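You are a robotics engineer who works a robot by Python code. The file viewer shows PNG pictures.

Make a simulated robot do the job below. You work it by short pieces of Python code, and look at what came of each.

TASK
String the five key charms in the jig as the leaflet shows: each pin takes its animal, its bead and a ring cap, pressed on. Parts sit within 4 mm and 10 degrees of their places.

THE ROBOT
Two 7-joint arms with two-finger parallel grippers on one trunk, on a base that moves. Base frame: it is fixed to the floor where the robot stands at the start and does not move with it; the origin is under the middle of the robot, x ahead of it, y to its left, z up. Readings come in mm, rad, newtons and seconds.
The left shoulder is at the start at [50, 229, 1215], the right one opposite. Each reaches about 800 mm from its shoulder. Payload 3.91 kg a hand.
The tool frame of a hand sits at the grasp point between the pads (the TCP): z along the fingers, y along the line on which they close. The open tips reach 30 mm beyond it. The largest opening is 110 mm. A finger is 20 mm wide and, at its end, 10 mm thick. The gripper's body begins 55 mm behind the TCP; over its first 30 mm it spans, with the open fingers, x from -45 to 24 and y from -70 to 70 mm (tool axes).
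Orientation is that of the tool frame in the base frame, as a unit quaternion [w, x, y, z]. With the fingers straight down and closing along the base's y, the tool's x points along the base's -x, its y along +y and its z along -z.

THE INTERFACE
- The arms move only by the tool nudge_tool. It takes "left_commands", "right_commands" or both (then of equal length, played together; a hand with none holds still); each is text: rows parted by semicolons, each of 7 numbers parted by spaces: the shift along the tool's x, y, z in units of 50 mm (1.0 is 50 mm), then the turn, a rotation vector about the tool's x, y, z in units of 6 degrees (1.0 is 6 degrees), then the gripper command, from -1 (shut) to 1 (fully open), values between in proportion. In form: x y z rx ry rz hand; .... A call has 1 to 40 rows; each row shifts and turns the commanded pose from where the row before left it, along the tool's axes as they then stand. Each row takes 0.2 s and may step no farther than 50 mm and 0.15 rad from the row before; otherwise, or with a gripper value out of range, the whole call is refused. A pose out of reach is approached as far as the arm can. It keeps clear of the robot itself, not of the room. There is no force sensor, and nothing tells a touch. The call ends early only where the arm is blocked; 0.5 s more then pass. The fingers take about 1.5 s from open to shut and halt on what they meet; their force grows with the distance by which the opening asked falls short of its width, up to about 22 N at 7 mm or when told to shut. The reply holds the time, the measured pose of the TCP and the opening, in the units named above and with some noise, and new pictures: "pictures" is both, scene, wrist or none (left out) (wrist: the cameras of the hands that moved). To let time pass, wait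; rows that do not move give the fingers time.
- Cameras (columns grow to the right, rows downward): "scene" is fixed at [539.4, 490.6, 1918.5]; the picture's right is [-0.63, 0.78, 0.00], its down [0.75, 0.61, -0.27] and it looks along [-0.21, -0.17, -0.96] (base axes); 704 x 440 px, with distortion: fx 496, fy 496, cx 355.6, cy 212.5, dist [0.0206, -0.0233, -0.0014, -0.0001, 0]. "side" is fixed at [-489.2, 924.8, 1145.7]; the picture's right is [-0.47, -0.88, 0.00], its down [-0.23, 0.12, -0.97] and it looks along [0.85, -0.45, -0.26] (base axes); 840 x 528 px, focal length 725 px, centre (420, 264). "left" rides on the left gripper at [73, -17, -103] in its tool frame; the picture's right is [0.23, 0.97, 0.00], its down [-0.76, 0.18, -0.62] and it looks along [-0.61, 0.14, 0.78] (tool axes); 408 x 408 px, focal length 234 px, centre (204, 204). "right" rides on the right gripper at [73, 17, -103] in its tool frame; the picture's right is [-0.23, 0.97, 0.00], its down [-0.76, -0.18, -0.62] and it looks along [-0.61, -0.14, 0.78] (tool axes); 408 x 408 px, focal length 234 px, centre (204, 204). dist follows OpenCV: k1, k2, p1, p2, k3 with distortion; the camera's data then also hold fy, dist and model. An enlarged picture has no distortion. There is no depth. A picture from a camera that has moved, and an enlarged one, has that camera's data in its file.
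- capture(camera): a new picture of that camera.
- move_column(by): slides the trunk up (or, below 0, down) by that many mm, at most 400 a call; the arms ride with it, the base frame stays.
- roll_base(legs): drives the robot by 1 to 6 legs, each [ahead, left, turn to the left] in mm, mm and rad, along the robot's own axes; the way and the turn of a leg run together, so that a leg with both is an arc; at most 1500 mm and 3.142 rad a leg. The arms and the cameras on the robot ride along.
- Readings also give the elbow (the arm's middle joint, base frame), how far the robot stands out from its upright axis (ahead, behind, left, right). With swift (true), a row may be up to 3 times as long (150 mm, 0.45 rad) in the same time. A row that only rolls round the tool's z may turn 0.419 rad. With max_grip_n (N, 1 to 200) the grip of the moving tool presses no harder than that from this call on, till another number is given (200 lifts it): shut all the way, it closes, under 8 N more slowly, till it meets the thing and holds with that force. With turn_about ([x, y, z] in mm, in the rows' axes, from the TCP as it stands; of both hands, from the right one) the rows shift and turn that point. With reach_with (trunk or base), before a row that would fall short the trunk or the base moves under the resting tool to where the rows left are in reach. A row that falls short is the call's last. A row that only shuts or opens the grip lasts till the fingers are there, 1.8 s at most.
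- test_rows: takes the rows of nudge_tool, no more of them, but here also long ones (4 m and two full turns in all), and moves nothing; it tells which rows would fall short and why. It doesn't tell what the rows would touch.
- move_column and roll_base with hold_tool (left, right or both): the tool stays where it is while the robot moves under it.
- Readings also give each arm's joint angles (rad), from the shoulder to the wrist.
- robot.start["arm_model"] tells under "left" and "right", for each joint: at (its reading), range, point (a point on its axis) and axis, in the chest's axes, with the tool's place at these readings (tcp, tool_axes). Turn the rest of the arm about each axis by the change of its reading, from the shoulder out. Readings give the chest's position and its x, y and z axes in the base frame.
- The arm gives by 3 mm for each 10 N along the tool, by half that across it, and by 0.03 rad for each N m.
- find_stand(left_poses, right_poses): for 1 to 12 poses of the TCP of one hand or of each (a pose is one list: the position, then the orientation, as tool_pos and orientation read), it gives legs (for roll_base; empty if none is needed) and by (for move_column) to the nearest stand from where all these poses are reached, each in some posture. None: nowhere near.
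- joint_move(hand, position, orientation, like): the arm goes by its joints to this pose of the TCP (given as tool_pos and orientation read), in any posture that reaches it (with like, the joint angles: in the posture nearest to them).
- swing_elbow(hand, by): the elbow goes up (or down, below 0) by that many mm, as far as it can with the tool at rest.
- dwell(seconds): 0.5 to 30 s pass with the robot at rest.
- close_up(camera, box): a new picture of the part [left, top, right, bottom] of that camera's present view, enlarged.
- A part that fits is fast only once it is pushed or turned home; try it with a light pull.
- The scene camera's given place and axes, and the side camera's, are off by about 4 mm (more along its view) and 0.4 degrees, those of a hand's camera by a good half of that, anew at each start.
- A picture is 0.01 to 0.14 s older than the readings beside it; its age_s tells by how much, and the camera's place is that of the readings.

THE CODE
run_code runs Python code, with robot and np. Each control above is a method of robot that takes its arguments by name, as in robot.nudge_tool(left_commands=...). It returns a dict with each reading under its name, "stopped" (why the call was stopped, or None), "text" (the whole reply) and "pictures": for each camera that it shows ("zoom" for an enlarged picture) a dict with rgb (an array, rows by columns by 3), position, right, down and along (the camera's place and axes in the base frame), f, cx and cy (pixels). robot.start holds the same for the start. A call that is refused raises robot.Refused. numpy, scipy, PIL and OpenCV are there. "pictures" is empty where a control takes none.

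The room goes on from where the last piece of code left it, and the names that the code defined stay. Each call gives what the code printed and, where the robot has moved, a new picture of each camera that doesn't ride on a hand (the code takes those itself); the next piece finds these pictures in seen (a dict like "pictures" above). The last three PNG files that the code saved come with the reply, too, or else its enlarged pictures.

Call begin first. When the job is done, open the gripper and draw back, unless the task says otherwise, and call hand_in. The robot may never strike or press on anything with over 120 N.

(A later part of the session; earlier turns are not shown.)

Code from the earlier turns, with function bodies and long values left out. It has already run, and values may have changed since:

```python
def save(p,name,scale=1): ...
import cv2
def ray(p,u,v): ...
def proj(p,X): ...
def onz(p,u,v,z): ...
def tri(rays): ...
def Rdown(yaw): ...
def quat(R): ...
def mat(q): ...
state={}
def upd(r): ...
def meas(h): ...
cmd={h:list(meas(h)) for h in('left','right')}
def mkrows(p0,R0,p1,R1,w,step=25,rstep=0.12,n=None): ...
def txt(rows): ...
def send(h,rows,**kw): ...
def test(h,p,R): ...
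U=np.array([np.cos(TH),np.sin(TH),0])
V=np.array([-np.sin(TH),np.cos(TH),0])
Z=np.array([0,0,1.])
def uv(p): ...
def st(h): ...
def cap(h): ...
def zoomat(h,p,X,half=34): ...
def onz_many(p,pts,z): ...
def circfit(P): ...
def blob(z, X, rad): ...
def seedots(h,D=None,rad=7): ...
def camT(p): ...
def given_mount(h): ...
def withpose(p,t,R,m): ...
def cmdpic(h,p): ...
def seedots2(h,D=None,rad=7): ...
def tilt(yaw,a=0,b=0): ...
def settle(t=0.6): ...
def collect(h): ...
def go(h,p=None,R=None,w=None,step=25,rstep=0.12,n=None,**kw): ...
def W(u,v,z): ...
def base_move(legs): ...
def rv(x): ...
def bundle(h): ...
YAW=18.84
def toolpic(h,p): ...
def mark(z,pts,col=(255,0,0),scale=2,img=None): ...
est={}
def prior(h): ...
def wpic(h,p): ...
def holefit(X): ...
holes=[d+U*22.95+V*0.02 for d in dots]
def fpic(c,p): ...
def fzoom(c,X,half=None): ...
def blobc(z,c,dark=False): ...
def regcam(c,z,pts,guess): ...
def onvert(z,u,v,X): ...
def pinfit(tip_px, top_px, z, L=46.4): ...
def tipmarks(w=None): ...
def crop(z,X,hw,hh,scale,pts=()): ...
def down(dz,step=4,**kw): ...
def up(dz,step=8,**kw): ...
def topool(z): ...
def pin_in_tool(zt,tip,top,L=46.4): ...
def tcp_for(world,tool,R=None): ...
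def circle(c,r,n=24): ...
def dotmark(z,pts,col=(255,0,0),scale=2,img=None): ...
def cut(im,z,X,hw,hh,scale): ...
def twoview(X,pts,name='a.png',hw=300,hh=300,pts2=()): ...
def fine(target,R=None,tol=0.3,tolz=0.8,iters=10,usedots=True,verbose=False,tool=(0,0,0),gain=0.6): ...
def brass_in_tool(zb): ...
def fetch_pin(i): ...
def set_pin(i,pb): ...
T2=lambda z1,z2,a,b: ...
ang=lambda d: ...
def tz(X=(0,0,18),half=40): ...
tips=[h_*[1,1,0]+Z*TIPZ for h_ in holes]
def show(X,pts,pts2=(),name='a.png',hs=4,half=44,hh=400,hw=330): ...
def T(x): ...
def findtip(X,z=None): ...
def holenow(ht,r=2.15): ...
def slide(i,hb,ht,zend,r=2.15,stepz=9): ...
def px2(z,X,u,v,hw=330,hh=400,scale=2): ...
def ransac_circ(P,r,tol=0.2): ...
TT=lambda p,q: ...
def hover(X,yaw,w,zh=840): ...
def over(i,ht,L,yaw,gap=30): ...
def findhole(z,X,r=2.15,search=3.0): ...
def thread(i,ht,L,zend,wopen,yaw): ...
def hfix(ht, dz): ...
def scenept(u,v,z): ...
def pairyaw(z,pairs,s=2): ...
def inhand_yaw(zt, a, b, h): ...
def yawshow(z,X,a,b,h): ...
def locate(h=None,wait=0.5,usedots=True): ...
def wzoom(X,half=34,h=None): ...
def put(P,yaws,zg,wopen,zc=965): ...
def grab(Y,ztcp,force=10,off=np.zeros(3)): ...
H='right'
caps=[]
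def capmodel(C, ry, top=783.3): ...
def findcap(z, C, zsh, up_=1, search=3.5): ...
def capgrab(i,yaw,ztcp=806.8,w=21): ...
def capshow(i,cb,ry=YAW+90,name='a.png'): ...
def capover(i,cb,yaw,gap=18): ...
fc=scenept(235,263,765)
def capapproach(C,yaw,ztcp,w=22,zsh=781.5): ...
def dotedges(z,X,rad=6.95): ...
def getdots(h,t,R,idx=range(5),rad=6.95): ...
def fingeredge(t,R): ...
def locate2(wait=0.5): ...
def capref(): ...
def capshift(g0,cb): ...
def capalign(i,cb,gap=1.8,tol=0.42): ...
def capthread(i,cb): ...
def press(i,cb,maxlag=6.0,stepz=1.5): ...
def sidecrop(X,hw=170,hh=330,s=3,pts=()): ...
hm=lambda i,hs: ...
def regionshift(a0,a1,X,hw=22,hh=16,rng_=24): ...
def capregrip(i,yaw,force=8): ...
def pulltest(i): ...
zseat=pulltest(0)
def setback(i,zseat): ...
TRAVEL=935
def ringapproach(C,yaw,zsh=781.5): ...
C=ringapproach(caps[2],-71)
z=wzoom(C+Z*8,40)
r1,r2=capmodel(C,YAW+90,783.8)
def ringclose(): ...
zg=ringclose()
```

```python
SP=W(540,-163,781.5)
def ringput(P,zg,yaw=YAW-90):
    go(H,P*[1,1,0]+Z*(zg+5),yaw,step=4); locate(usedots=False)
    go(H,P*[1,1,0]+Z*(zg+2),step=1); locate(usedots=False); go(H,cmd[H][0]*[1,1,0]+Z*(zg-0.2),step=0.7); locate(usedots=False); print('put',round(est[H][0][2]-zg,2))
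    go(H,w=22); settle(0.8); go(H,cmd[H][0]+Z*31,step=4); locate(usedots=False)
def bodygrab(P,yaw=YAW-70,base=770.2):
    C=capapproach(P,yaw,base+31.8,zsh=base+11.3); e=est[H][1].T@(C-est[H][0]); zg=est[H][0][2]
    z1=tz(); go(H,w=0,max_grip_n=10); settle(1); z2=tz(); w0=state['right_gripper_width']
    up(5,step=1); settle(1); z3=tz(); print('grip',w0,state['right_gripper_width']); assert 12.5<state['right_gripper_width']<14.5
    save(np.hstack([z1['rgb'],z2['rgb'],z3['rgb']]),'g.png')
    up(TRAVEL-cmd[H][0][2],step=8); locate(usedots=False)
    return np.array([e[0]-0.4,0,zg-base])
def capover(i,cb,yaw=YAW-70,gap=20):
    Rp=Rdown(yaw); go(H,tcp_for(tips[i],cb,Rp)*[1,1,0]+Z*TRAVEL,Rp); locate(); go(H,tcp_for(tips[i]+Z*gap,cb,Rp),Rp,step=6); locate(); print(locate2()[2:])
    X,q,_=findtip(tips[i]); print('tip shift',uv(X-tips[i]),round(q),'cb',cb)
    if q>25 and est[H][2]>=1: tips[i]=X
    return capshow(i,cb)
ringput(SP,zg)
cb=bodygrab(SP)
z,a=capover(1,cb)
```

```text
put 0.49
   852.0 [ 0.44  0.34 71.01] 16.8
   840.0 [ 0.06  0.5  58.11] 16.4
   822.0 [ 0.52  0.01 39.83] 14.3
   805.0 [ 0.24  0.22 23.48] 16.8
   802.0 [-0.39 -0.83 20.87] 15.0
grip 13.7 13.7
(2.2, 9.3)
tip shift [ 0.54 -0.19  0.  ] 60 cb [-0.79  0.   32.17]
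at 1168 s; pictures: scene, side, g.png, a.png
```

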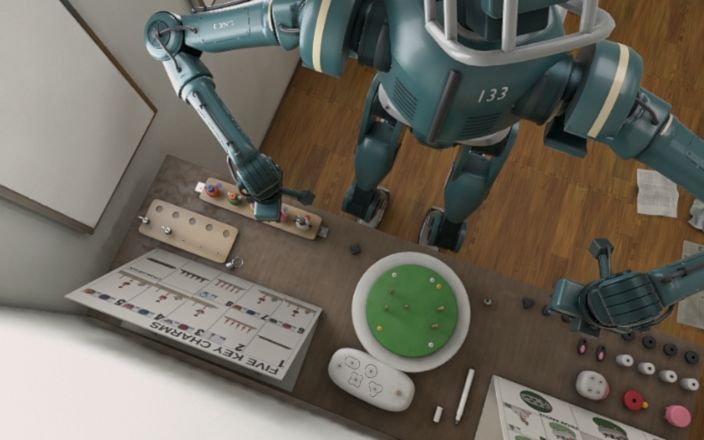

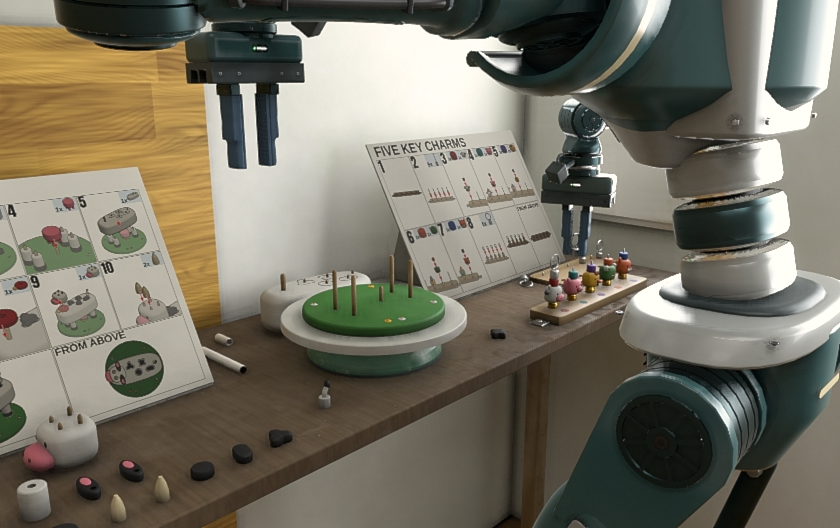

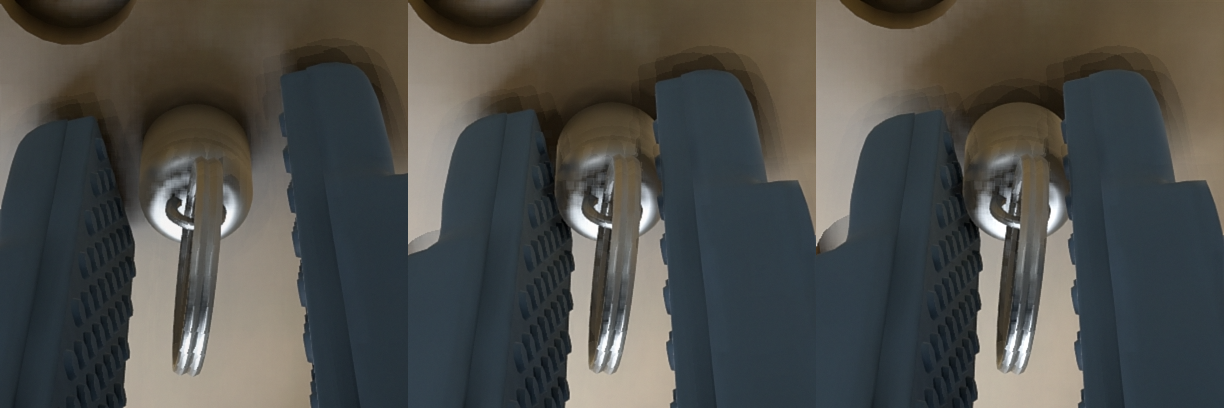

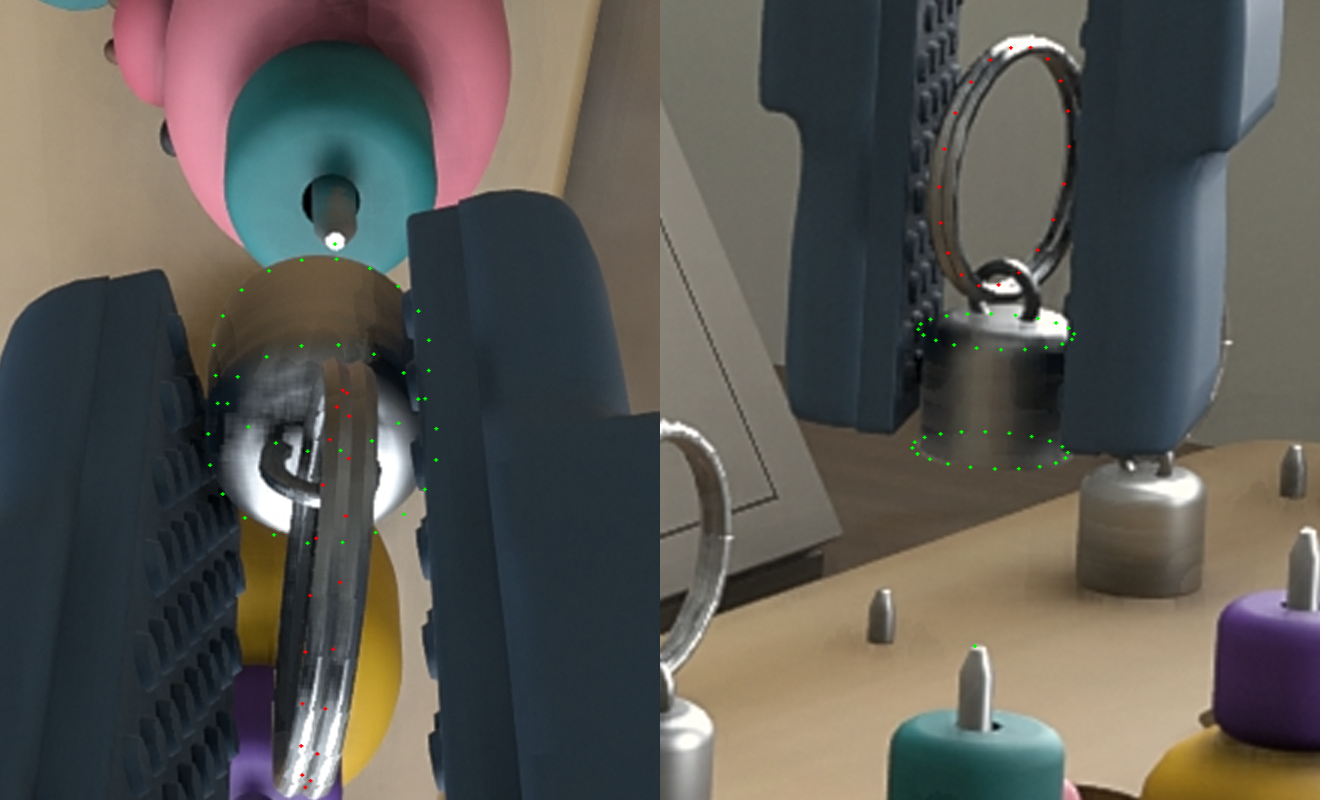

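```python
def press(i,cb,maxlag=4.4,stepz=1.2):
    go(H,w=0,max_grip_n=200); locate2(); z0=est[H][0][2]; g0=capref(); tot=0
    for k in range(14):
        go(H,cmd[H][0]-Z*stepz,step=0.6); tot+=stepz; locate2(); lag=est[H][0][2]-(z0-tot); s=capshift(g0,cb)
        print('  cmd -%.1f lag %.1f'%(tot,lag),uv(T(cb)-tips[i]),s,est[H][2:])
        if lag>maxlag or abs(s[1])>4: break
    return lag
def capon(i,cb,yaw=YAW-70):
    go(H,tcp_for(tips[i]+Z*7,cb,Rdown(yaw)),yaw,step=4)
    if not capthread(i,cb): capshow(i,cb); return None
    lag=press(i,cb)
    go(H,cmd[H][0]+Z*(lag-0.2),step=1); locate2(); print('unloaded',uv(T(cb)-tips[i]))
    return pulltest(i)
cb=np.array([-0.55,-0.1,32.0]); tips[1]=tips[1]+V*0.2-U*0.1
zseat=capon(1,cb)
```

```text
align [[-0.03, -0.13, -4.45], [-0.3, 0.38, -1.02], [-0.36, 0.42, -1.06], [0.06, -0.58, 0.01], [0.1, 0.23, -0.29]] (2.2, 11.9)
   [-0.23 -0.33  0.97] (0, 0, 1.0) (2.2, 11.4)
   [-0.25 -0.23 -0.09] (0, 0, 1.0) (2.2, 10.6)
   [-0.3  -0.22 -1.12] (0, 0, 1.0) (2.2, 12.2)
   [-0.37 -0.18 -2.23] (0, 0, 1.0) (2.2, 11.2)
   [-0.37 -0.15 -3.28] (0, 0, 1.0) (2.2, 11.6)
   [-0.43 -0.09 -4.34] (0, 0, 1.0) (2.2, 10.6)
  cmd -1.2 lag 0.0 [-0.44 -0.06 -5.56] (0, 0, 0.99) (2.1, 8.7)
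  cmd -2.4 lag 0.1 [-0.27 -0.6  -6.7 ] (0, 0, 1.0) (2.1, 8.8)
  cmd -3.6 lag 1.2 [-0.35 -0.41 -6.79] (0, 0, 0.99) (2.1, 10.8)
  cmd -4.8 lag 2.3 [-0.07 -0.27 -6.9 ] (0, 0, 1.0) (2.1, 10.5)
  cmd -6.0 lag 3.4 [ 0.36 -0.01 -6.99] (1, 0, 0.95) (2.1, 10.2)
  cmd -7.2 lag 4.6 [ 0.64 -0.35 -7.03] (1, 1, 0.94) (2.1, 9.9)
unloaded [-0.49  0.25 -6.83]
hand up 2.62 face (2.95, 0.98) bead/animal (2.96, 0.97) cap (2.94, 0.95)
at 1195 s; pictures: scene, side, p.png
```

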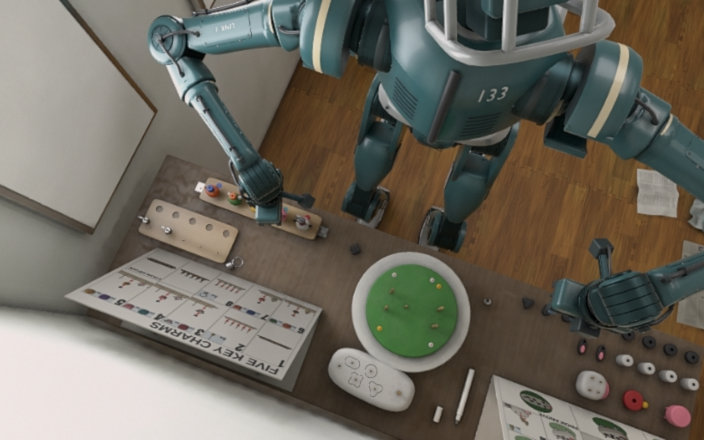

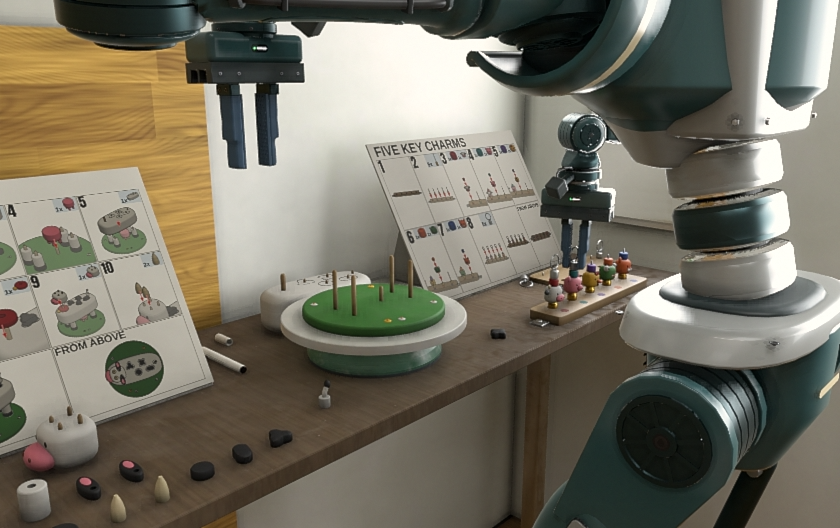

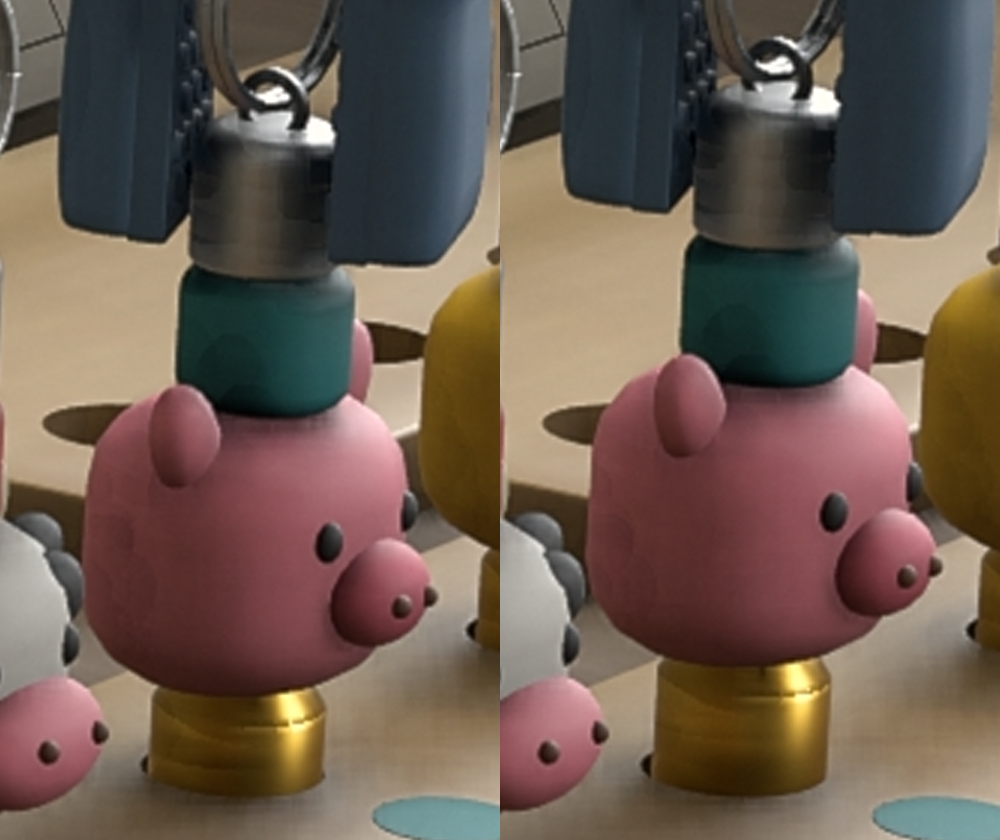

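```python
setback(1,zseat)
C=ringapproach(caps[3],-78)
z=wzoom(C+Z*8,40); r1,r2=capmodel(C,YAW+83,783.8); save(dotmark(z,r2,(0,255,0),2,dotmark(z,r1)),'a.png')
```

```text
back 0.07
   856.0 [ 0.52  0.78 72.53] 18.0
   845.0 [ 0.25 -0.34 64.27] 18.8
   826.0 [-0.63 -0.35 44.23] 18.4
   821.0 [ 0.05  0.35 39.48] 18.0
at 1215 s; pictures: scene, side, a.png
```

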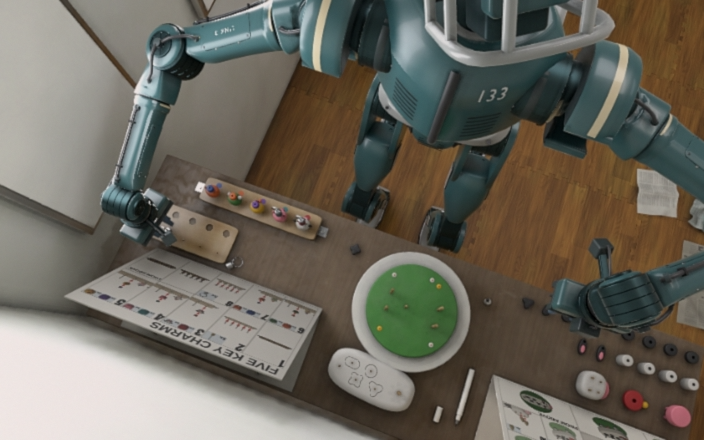

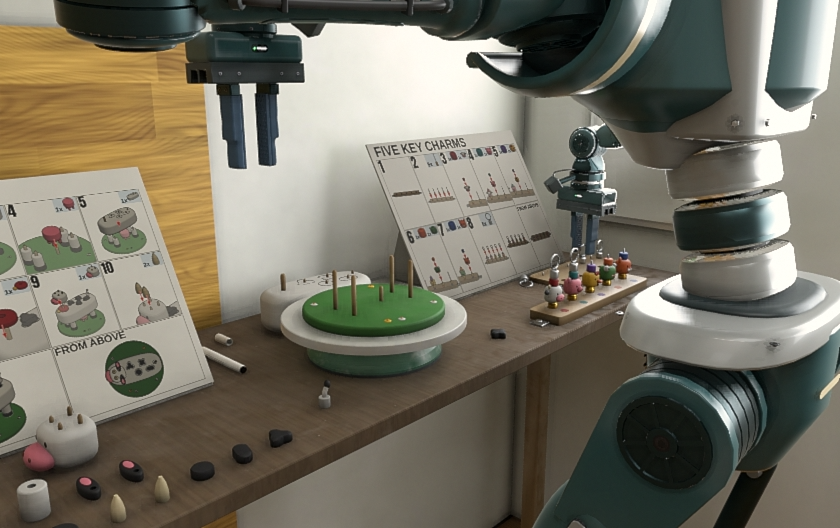

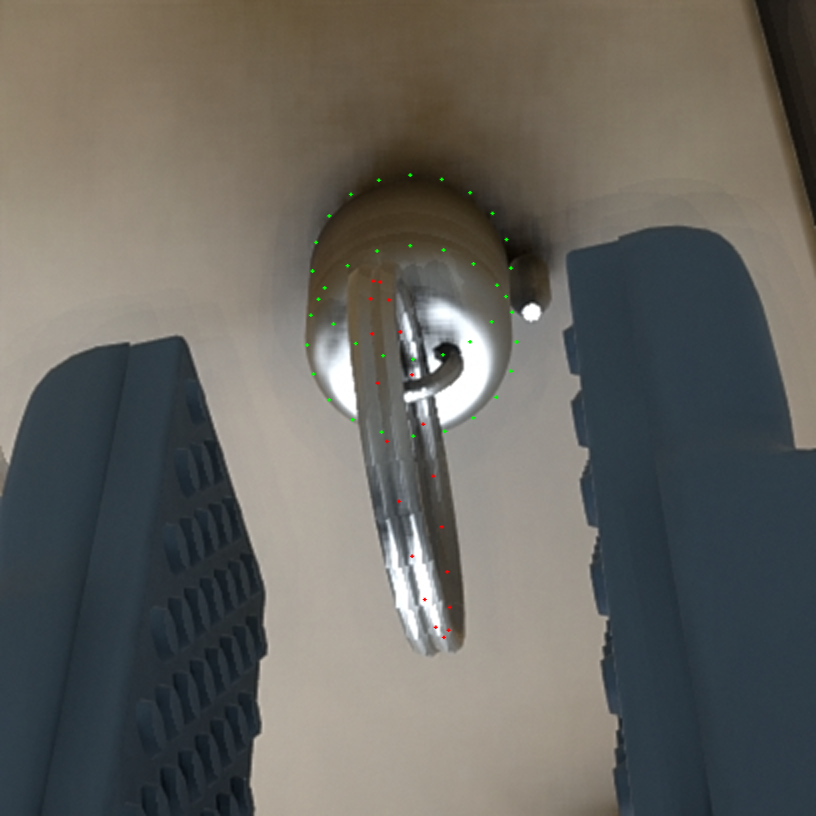

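```python
zg=ringclose(); assert 2<state['right_gripper_width']<4.5
up(5,step=1.5); go(H,W(541,-205,cmd[H][0][2]),step=4)
ringput(SP,zg)
cb=bodygrab(SP)
z,a=capover(2,cb)
```

```text
2.5
2.5
put 0.31
   852.0 [ 0.04  1.84 70.13] 15.1
   840.0 [-0.39  0.59 59.07] 15.9
   822.0 [ 0.2  -0.29 38.58] 14.5
   805.0 [ 0.39 -0.13 23.43] 16.8
   802.0 [ 0.99 -0.04 20.51] 14.7
grip 13.7 13.7
(2.2, 5.7)
tip shift [ 0.39 -0.17  0.  ] 67 cb [ 0.59  0.   31.81]
at 1258 s; pictures: scene, side, g.png, a.png
```

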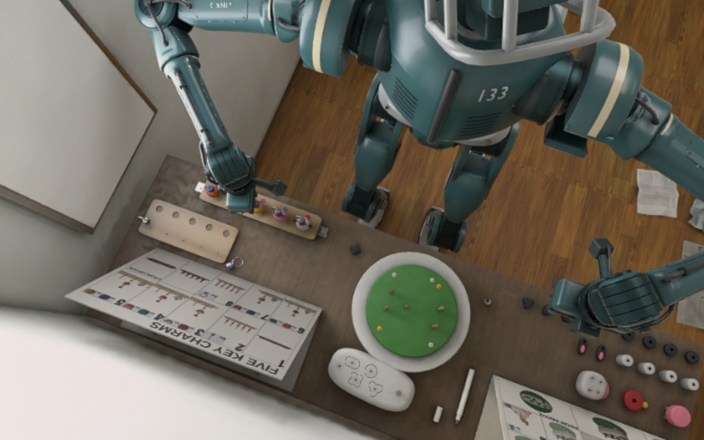

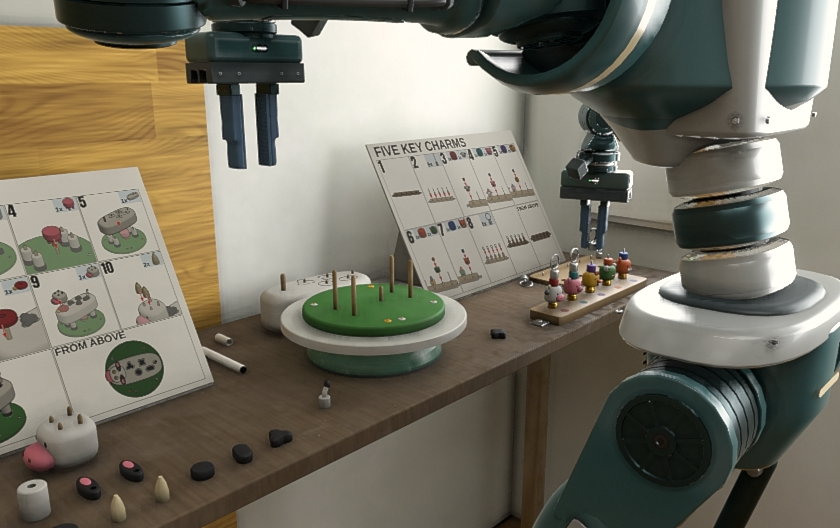

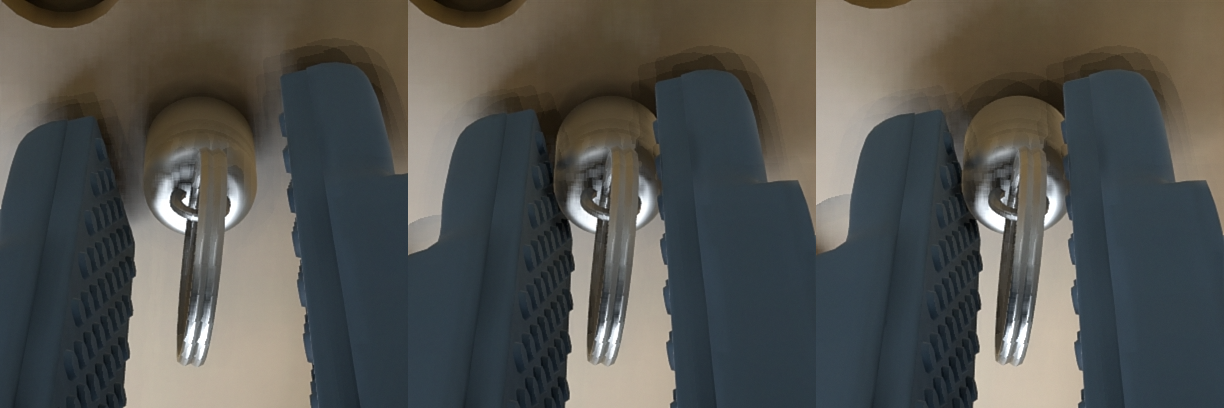

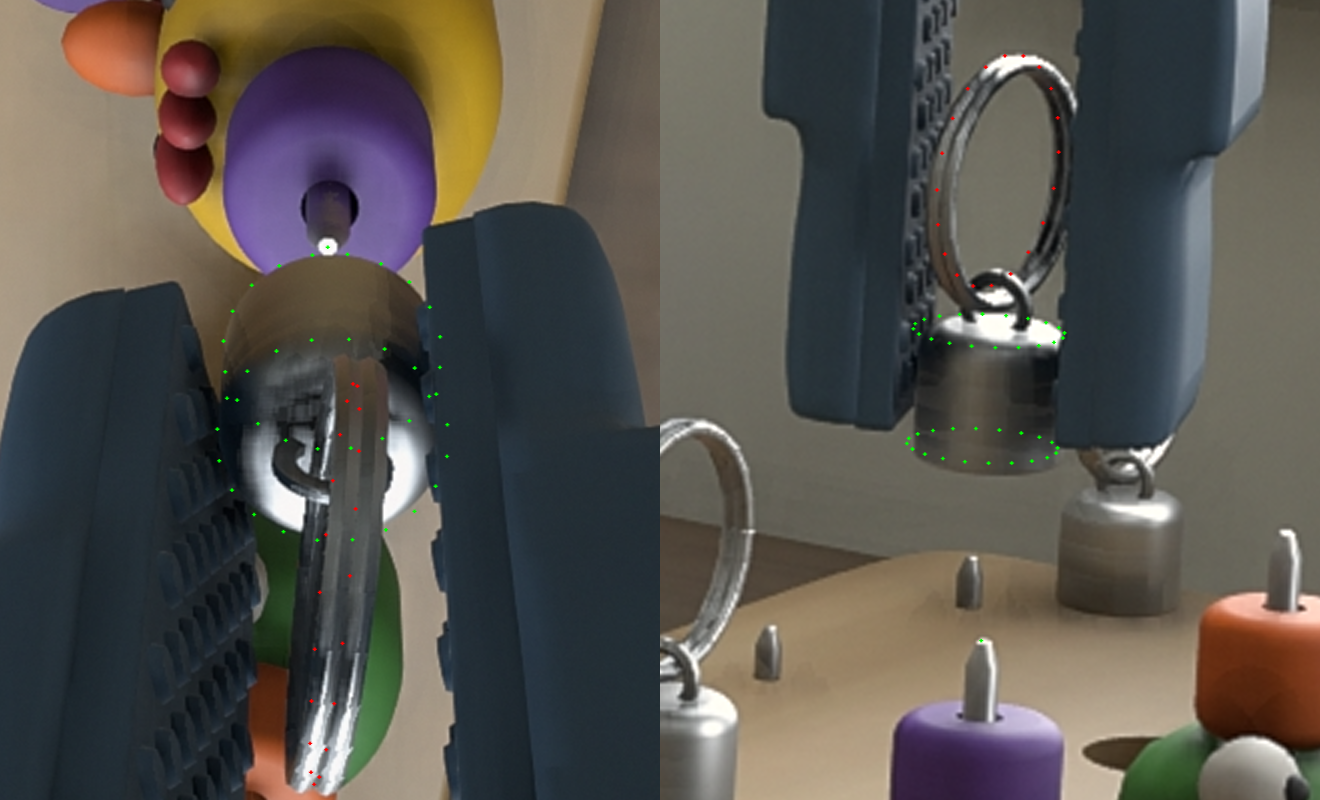

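```python
cb=np.array([0.0,-0.1,32.85]); tips[2]=tips[2]-U*0.1
zseat=capon(2,cb)
```

```text
align [[-0.16, 0.68, -5.88], [-0.63, 0.23, -0.27], [-0.25, -0.69, -0.3], [0.79, -0.31, 0.82], [0.23, 0.64, -1.0], [0.26, 0.52, -0.01], [-0.37, -0.88, -0.0], [0.7, -0.33, 0.07], [0.83, 0.6, 0.77], [-0.2, 0.27, -0.28]] (2.2, 7.4)
   [ 0.05 -0.14  0.96] (0, 0, 1.0) (2.2, 8.4)
   [ 1.34 -0.68 -0.05] (0, 0, 1.0) (2.2, 8.7)
   [-0.   -0.17 -1.07] (0, 0, 1.0) (2.2, 9.3)
   [ 0.01 -0.04 -2.12] (0, 0, 1.0) (2.2, 9.5)
   [-0.03 -0.04 -3.17] (0, 0, 1.0) (2.2, 9.6)
   [-0.02 -0.03 -3.12] (0, 0, 1.0) (2.2, 9.6)
   [ 0.13 -0.13 -4.51] (0, 0, 1.0) (2.2, 9.4)
  cmd -1.2 lag 0.1 [ 0.09 -0.04 -5.6 ] (0, 0, 1.0) (2.2, 9.4)
  cmd -2.4 lag -0.0 [ 0.2  -0.13 -6.96] (0, 0, 1.0) (2.2, 8.6)
  cmd -3.6 lag 1.4 [ 0.32  0.12 -6.76] (0, 0, 0.99) (2.2, 9.2)
  cmd -4.8 lag 2.5 [ 0.77  0.32 -6.85] (1, 0, 0.94) (2.2, 9.8)
  cmd -6.0 lag 3.6 [ 0.73  0.38 -6.99] (1, 0, 0.93) (2.2, 10.8)
  cmd -7.2 lag 4.7 [ 0.87  0.44 -7.08] (1, 1, 0.94) (2.2, 9.2)
unloaded [-0.04 -0.18 -6.74]
hand up 2.91 face (2.76, 0.98) bead/animal (3.08, 0.91) cap (3.06, 0.96)
at 1293 s; pictures: scene, side, p.png
```

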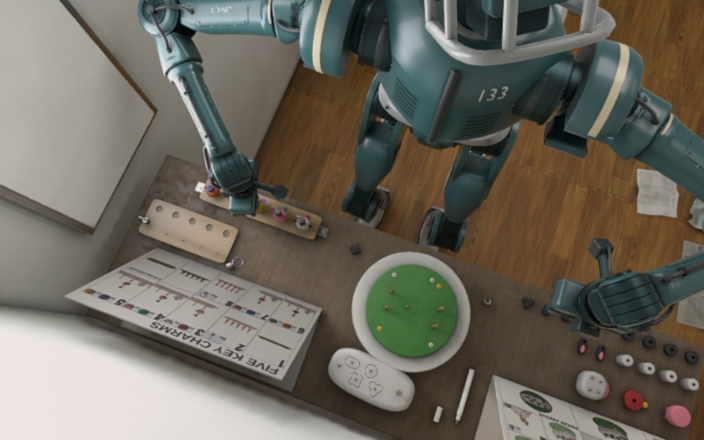

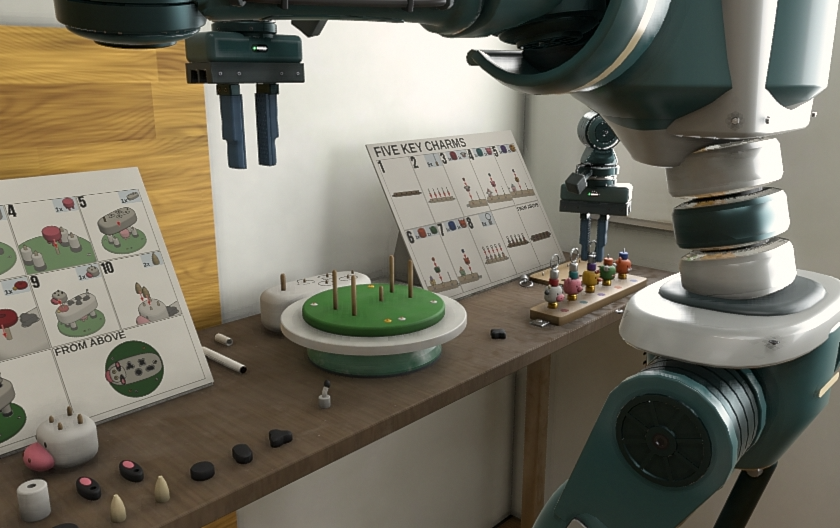

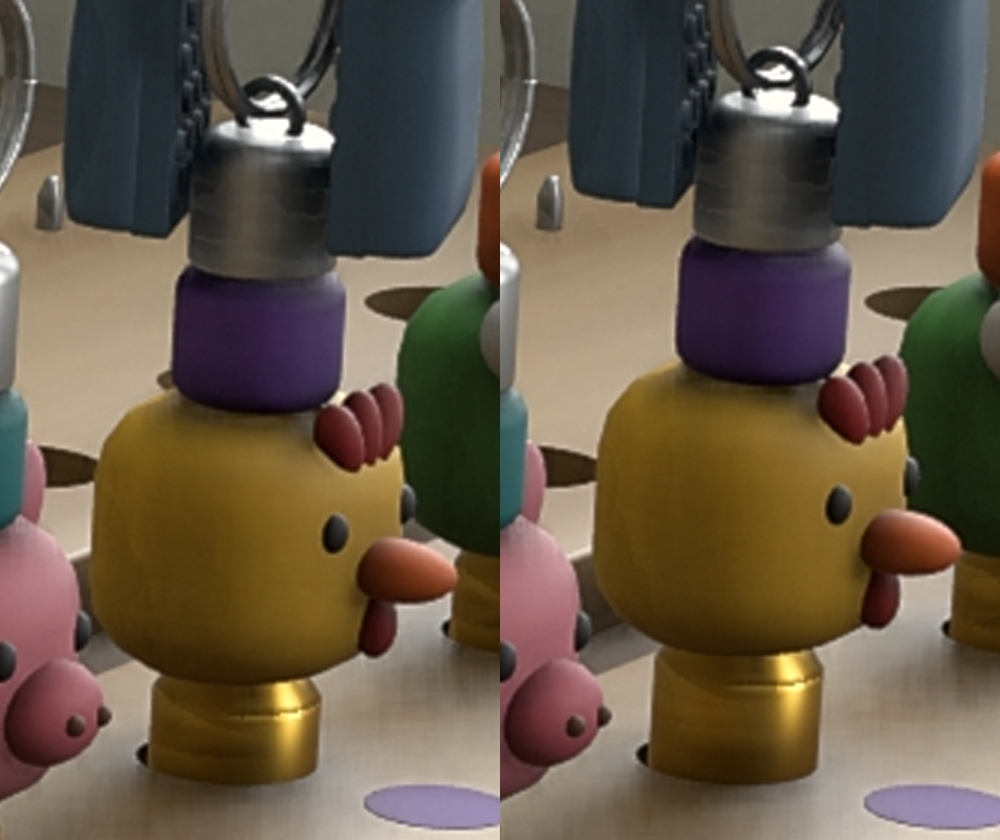

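```python
setback(2,zseat)
go(H,W(561,-255,TRAVEL),-69,w=22); go(H,caps[4]*[1,1,0]+Z*TRAVEL+V*1.5,step=3); locate(usedots=False); st(H)
C=ringapproach(caps[4]+V*1.5,-69); st(H)
z=wzoom(C+Z*8,40); r1,r2=capmodel(C,YAW+92,783.8); save(dotmark(z,r2,(0,255,0),2,dotmark(z,r1)),'a.png')
```

```text
back 0.1
right pos [621.8 -89.3 934. ] err [-1.75 -0.92 -0.45] rot err deg [ 0.08  0.1  -0.06] w 22.4 elbow uv [ 268.08 -231.23 1153.5 ] q [0.829, 1.258, -0.866, 1.218, 1.386, -1.492, 1.414] chest [32.4, 317.5, 1217.3]
   856.0 [-0.97 -0.73 75.89] 14.9
   845.0 [-0.05 -0.13 63.43] 15.2
   826.0 [ 0.1  -0.82 43.5 ] 13.3
   821.0 [-0.37 -0.53 39.86] 12.6
right pos [621.7 -88.3 821.3] err [-0.05  0.45 -0.06] rot err deg [ 0.17 -0.04 -0.04] w 22.4 elbow uv [ 281.31 -209.75 1108.8 ] q [0.684, 1.108, -0.895, 1.019, 1.344, -1.255, 1.342] chest [32.3, 317.5, 1217.3]
at 1316 s; pictures: scene, side, a.png
```

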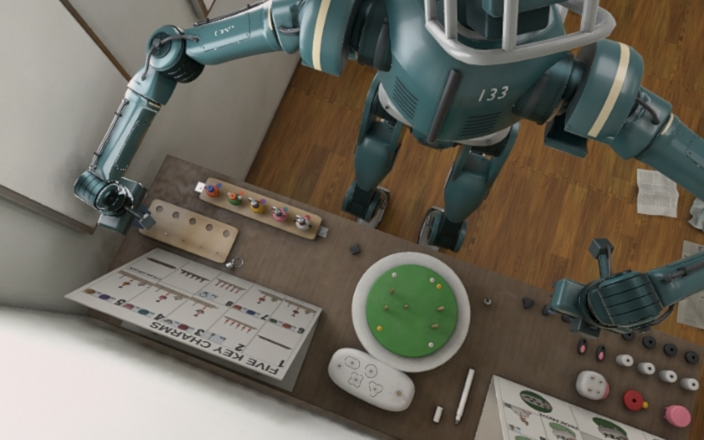

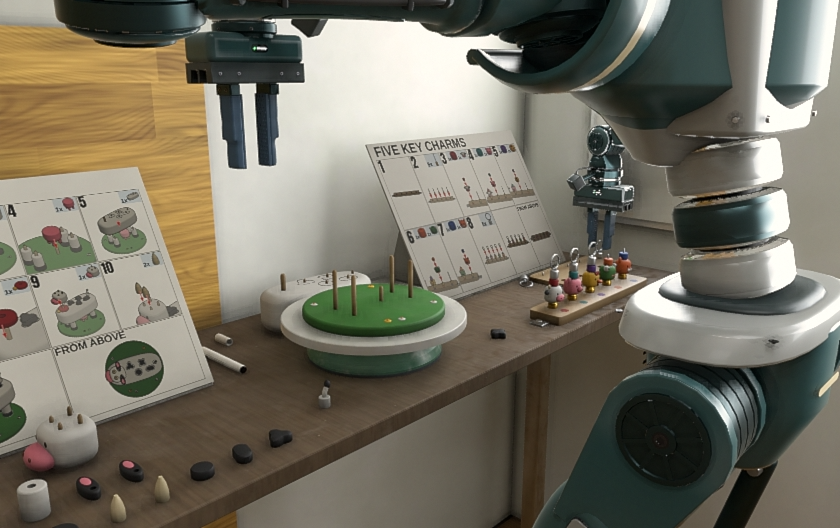

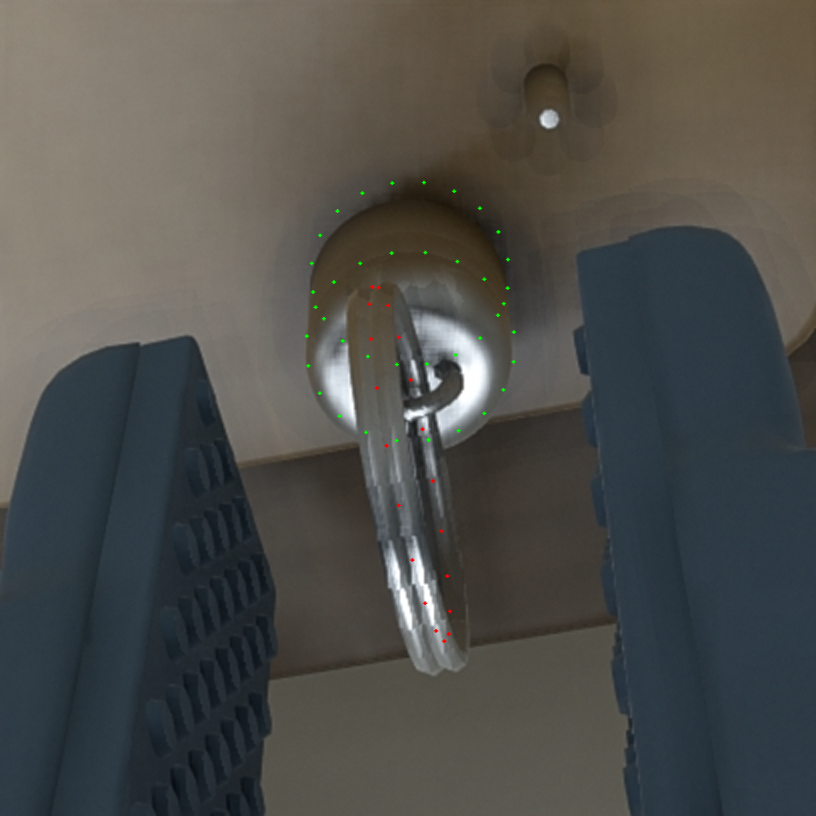

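```python
zg=ringclose(); assert 2<state['right_gripper_width']<4.5
up(6,step=1.5); go(H,W(541,-255,cmd[H][0][2]),step=4); go(H,W(541,-180,cmd[H][0][2]),step=6); locate(usedots=False)
ringput(SP,zg)
cb=bodygrab(SP)
z,a=capover(3,cb)
```

```text
2.5
2.5
put -0.11
   852.0 [-1.45 -0.06 70.33] 17.0
   840.0 [-0.45 -0.36 58.5 ] 16.4
   822.0 [ 0.36  0.61 39.71] 14.7
   805.0 [-1.68 -0.11 24.17] 17.8
   802.0 [ 0.62 -0.28 20.37] 15.3
grip 13.4 13.4
(2.2, 6.4)
tip shift [0.27 0.09 0.  ] 87 cb [ 0.22  0.   31.67]
at 1362 s; pictures: scene, side, g.png, a.png
```

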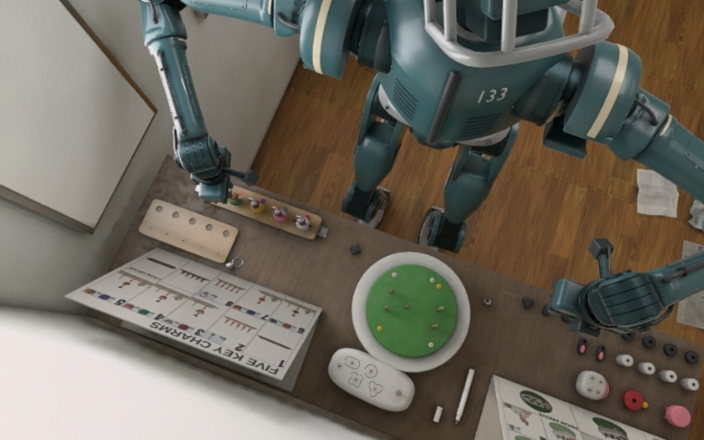

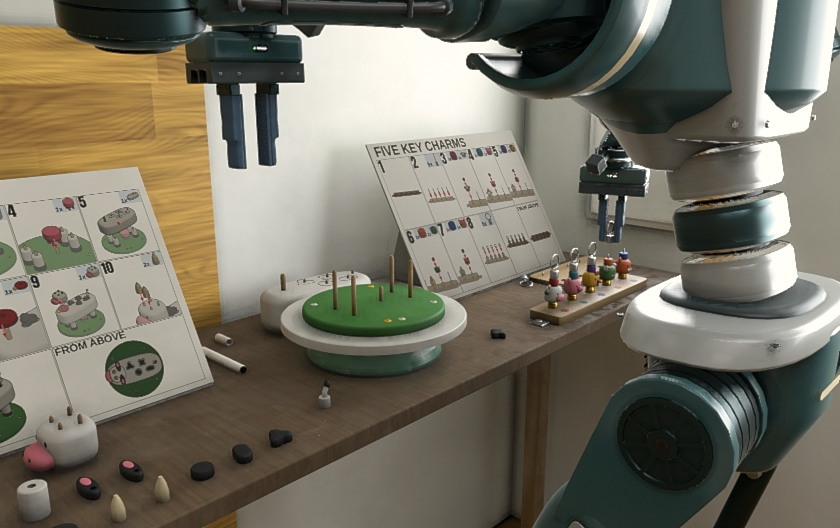

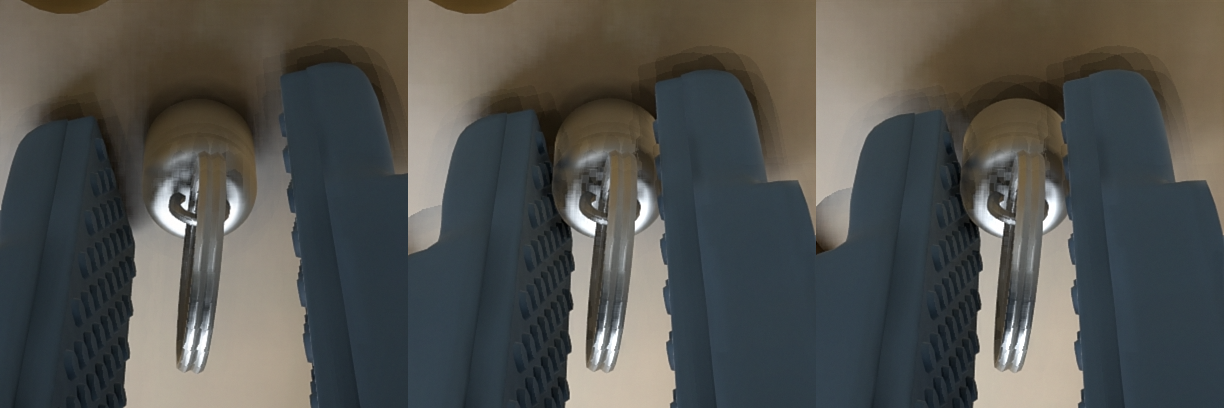

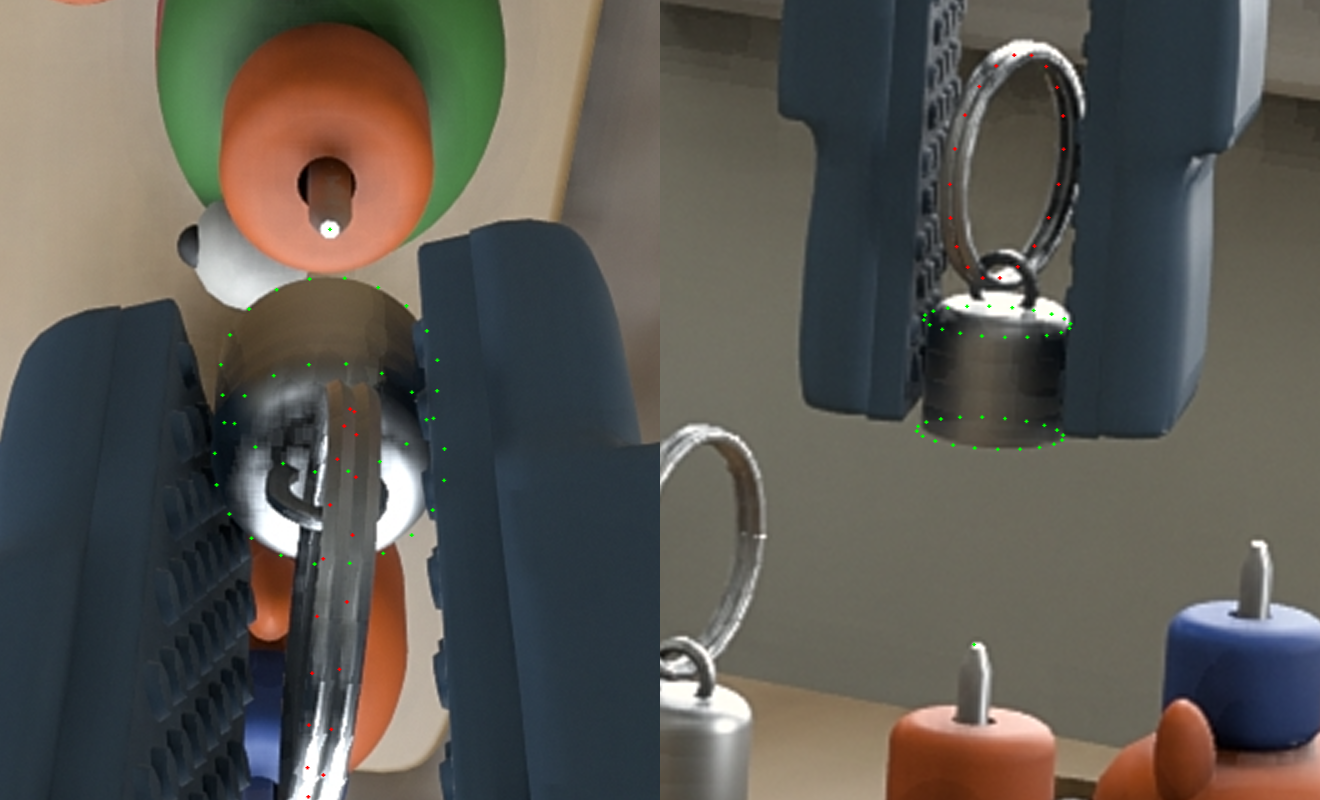

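```python
cb=np.array([0.2,-0.2,31.6]); tips[3]=tips[3]-U*0.1
zseat=capon(3,cb)
```

```text
align [[0.14, 1.36, -4.49], [-0.16, -0.69, -0.24], [-0.23, -0.69, -0.31], [0.41, 0.65, -0.25], [0.39, 0.2, -0.06], [0.26, 0.22, -0.14]] (2.2, 8.4)
   [0.19 0.87 1.8 ] (0, 0, 1.0) (2.2, 6.7)
   [ 0.47 -0.17  1.8 ] (0, 0, 1.0) (2.2, 7.5)
   [-0.45 -0.56 -0.21] (0, 0, 1.0) (2.2, 8.4)
   [-0.38  0.45 -1.64] (0, 0, 1.0) (2.2, 7.9)
   [ 0.95 -0.13 -2.67] (0, 0, 1.0) (2.2, 8.6)
   [ 0.89 -0.18 -3.73] (0, 0, 1.0) (2.2, 7.4)
  cmd -1.2 lag 1.2 [ 0.77  0.15 -3.59] (0, 0, 1.0) (2.2, 11.9)
  cmd -2.4 lag 0.1 [ 0.8   0.08 -5.84] (0, 0, 1.0) (2.2, 10.9)
  cmd -3.6 lag 0.4 [-0.   -0.47 -6.79] (0, 0, 1.0) (2.2, 10.2)
  cmd -4.8 lag 0.7 [ 0.08 -0.4  -7.7 ] (0, 0, 1.0) (2.2, 10.5)
  cmd -6.0 lag 2.3 [ 0.75 -0.27 -7.26] (0, 0, 0.98) (2.2, 8.2)
  cmd -7.2 lag 3.3 [ 1.25 -0.11 -7.42] (1, 0, 0.95) (2.2, 8.8)
  cmd -8.4 lag 4.5 [ 1.27  0.21 -7.49] (1, 0, 0.95) (2.2, 9.2)
unloaded [ 0.38 -0.42 -6.19]
hand up 2.64 face (2.23, 0.84) bead/animal (2.56, 0.98) cap (2.54, 0.98)
at 1392 s; pictures: scene, side, p.png
```

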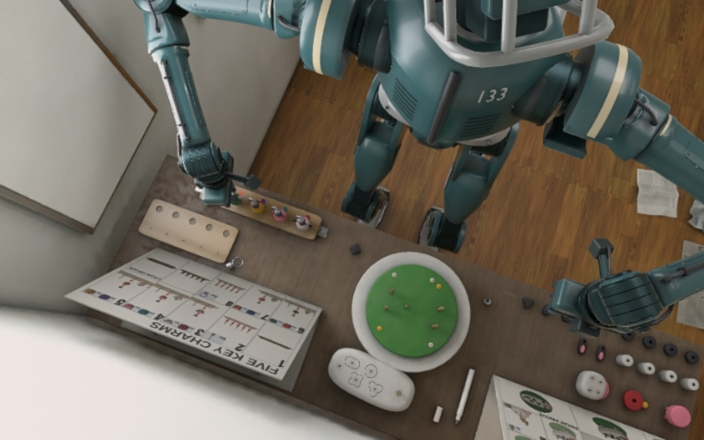

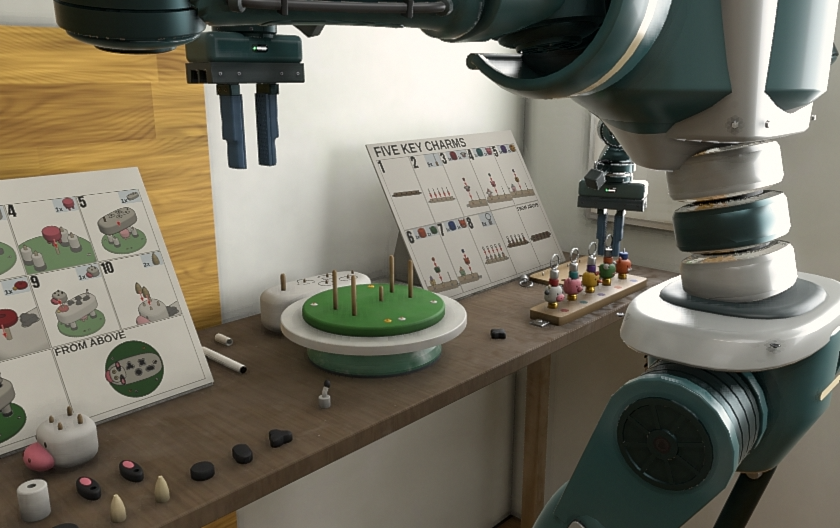

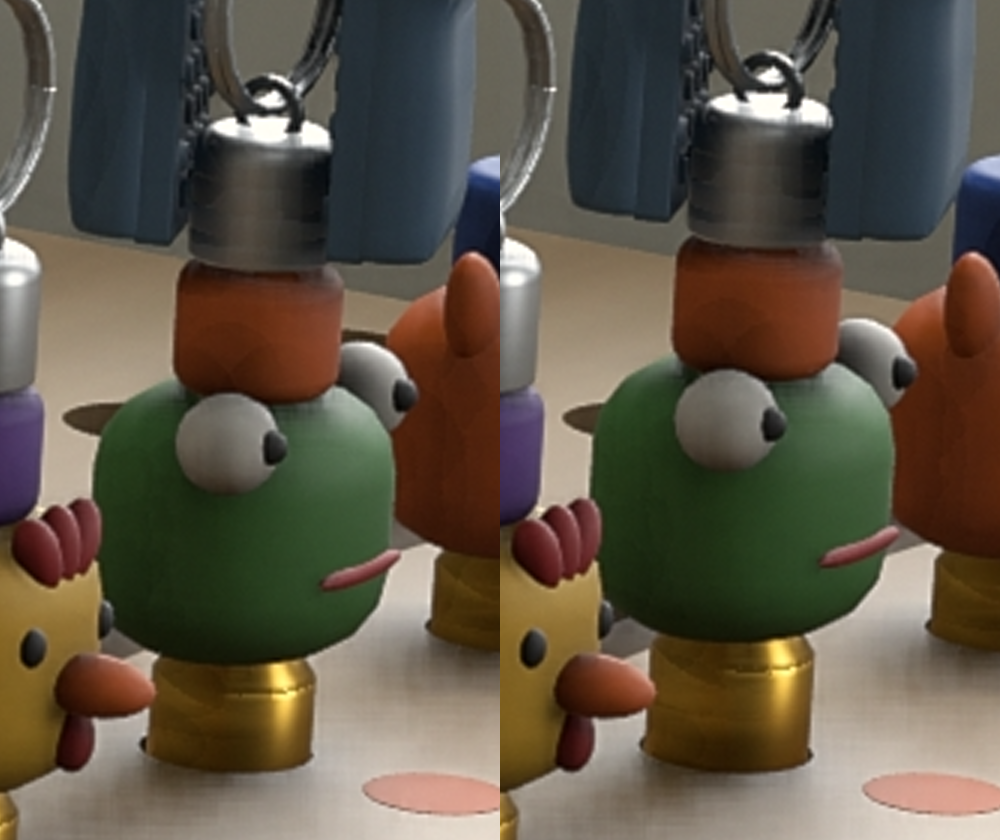

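```python
import inspect
setback(3,zseat-1.0)
a=fzoom('side',holes[2]+Z*40,half=60)
save(a,'a.png')
print(fc, uv(fc))
z=fzoom('scene',fc); save(z,'b.png')
z=fzoom('side',fc); save(z,'c.png')
```

```text
back 0.05
[563.48 139.48 765.  ] [578.37 -49.55 765.  ]
at 1399 s; pictures: scene, side, a.png, b.png, c.png
```

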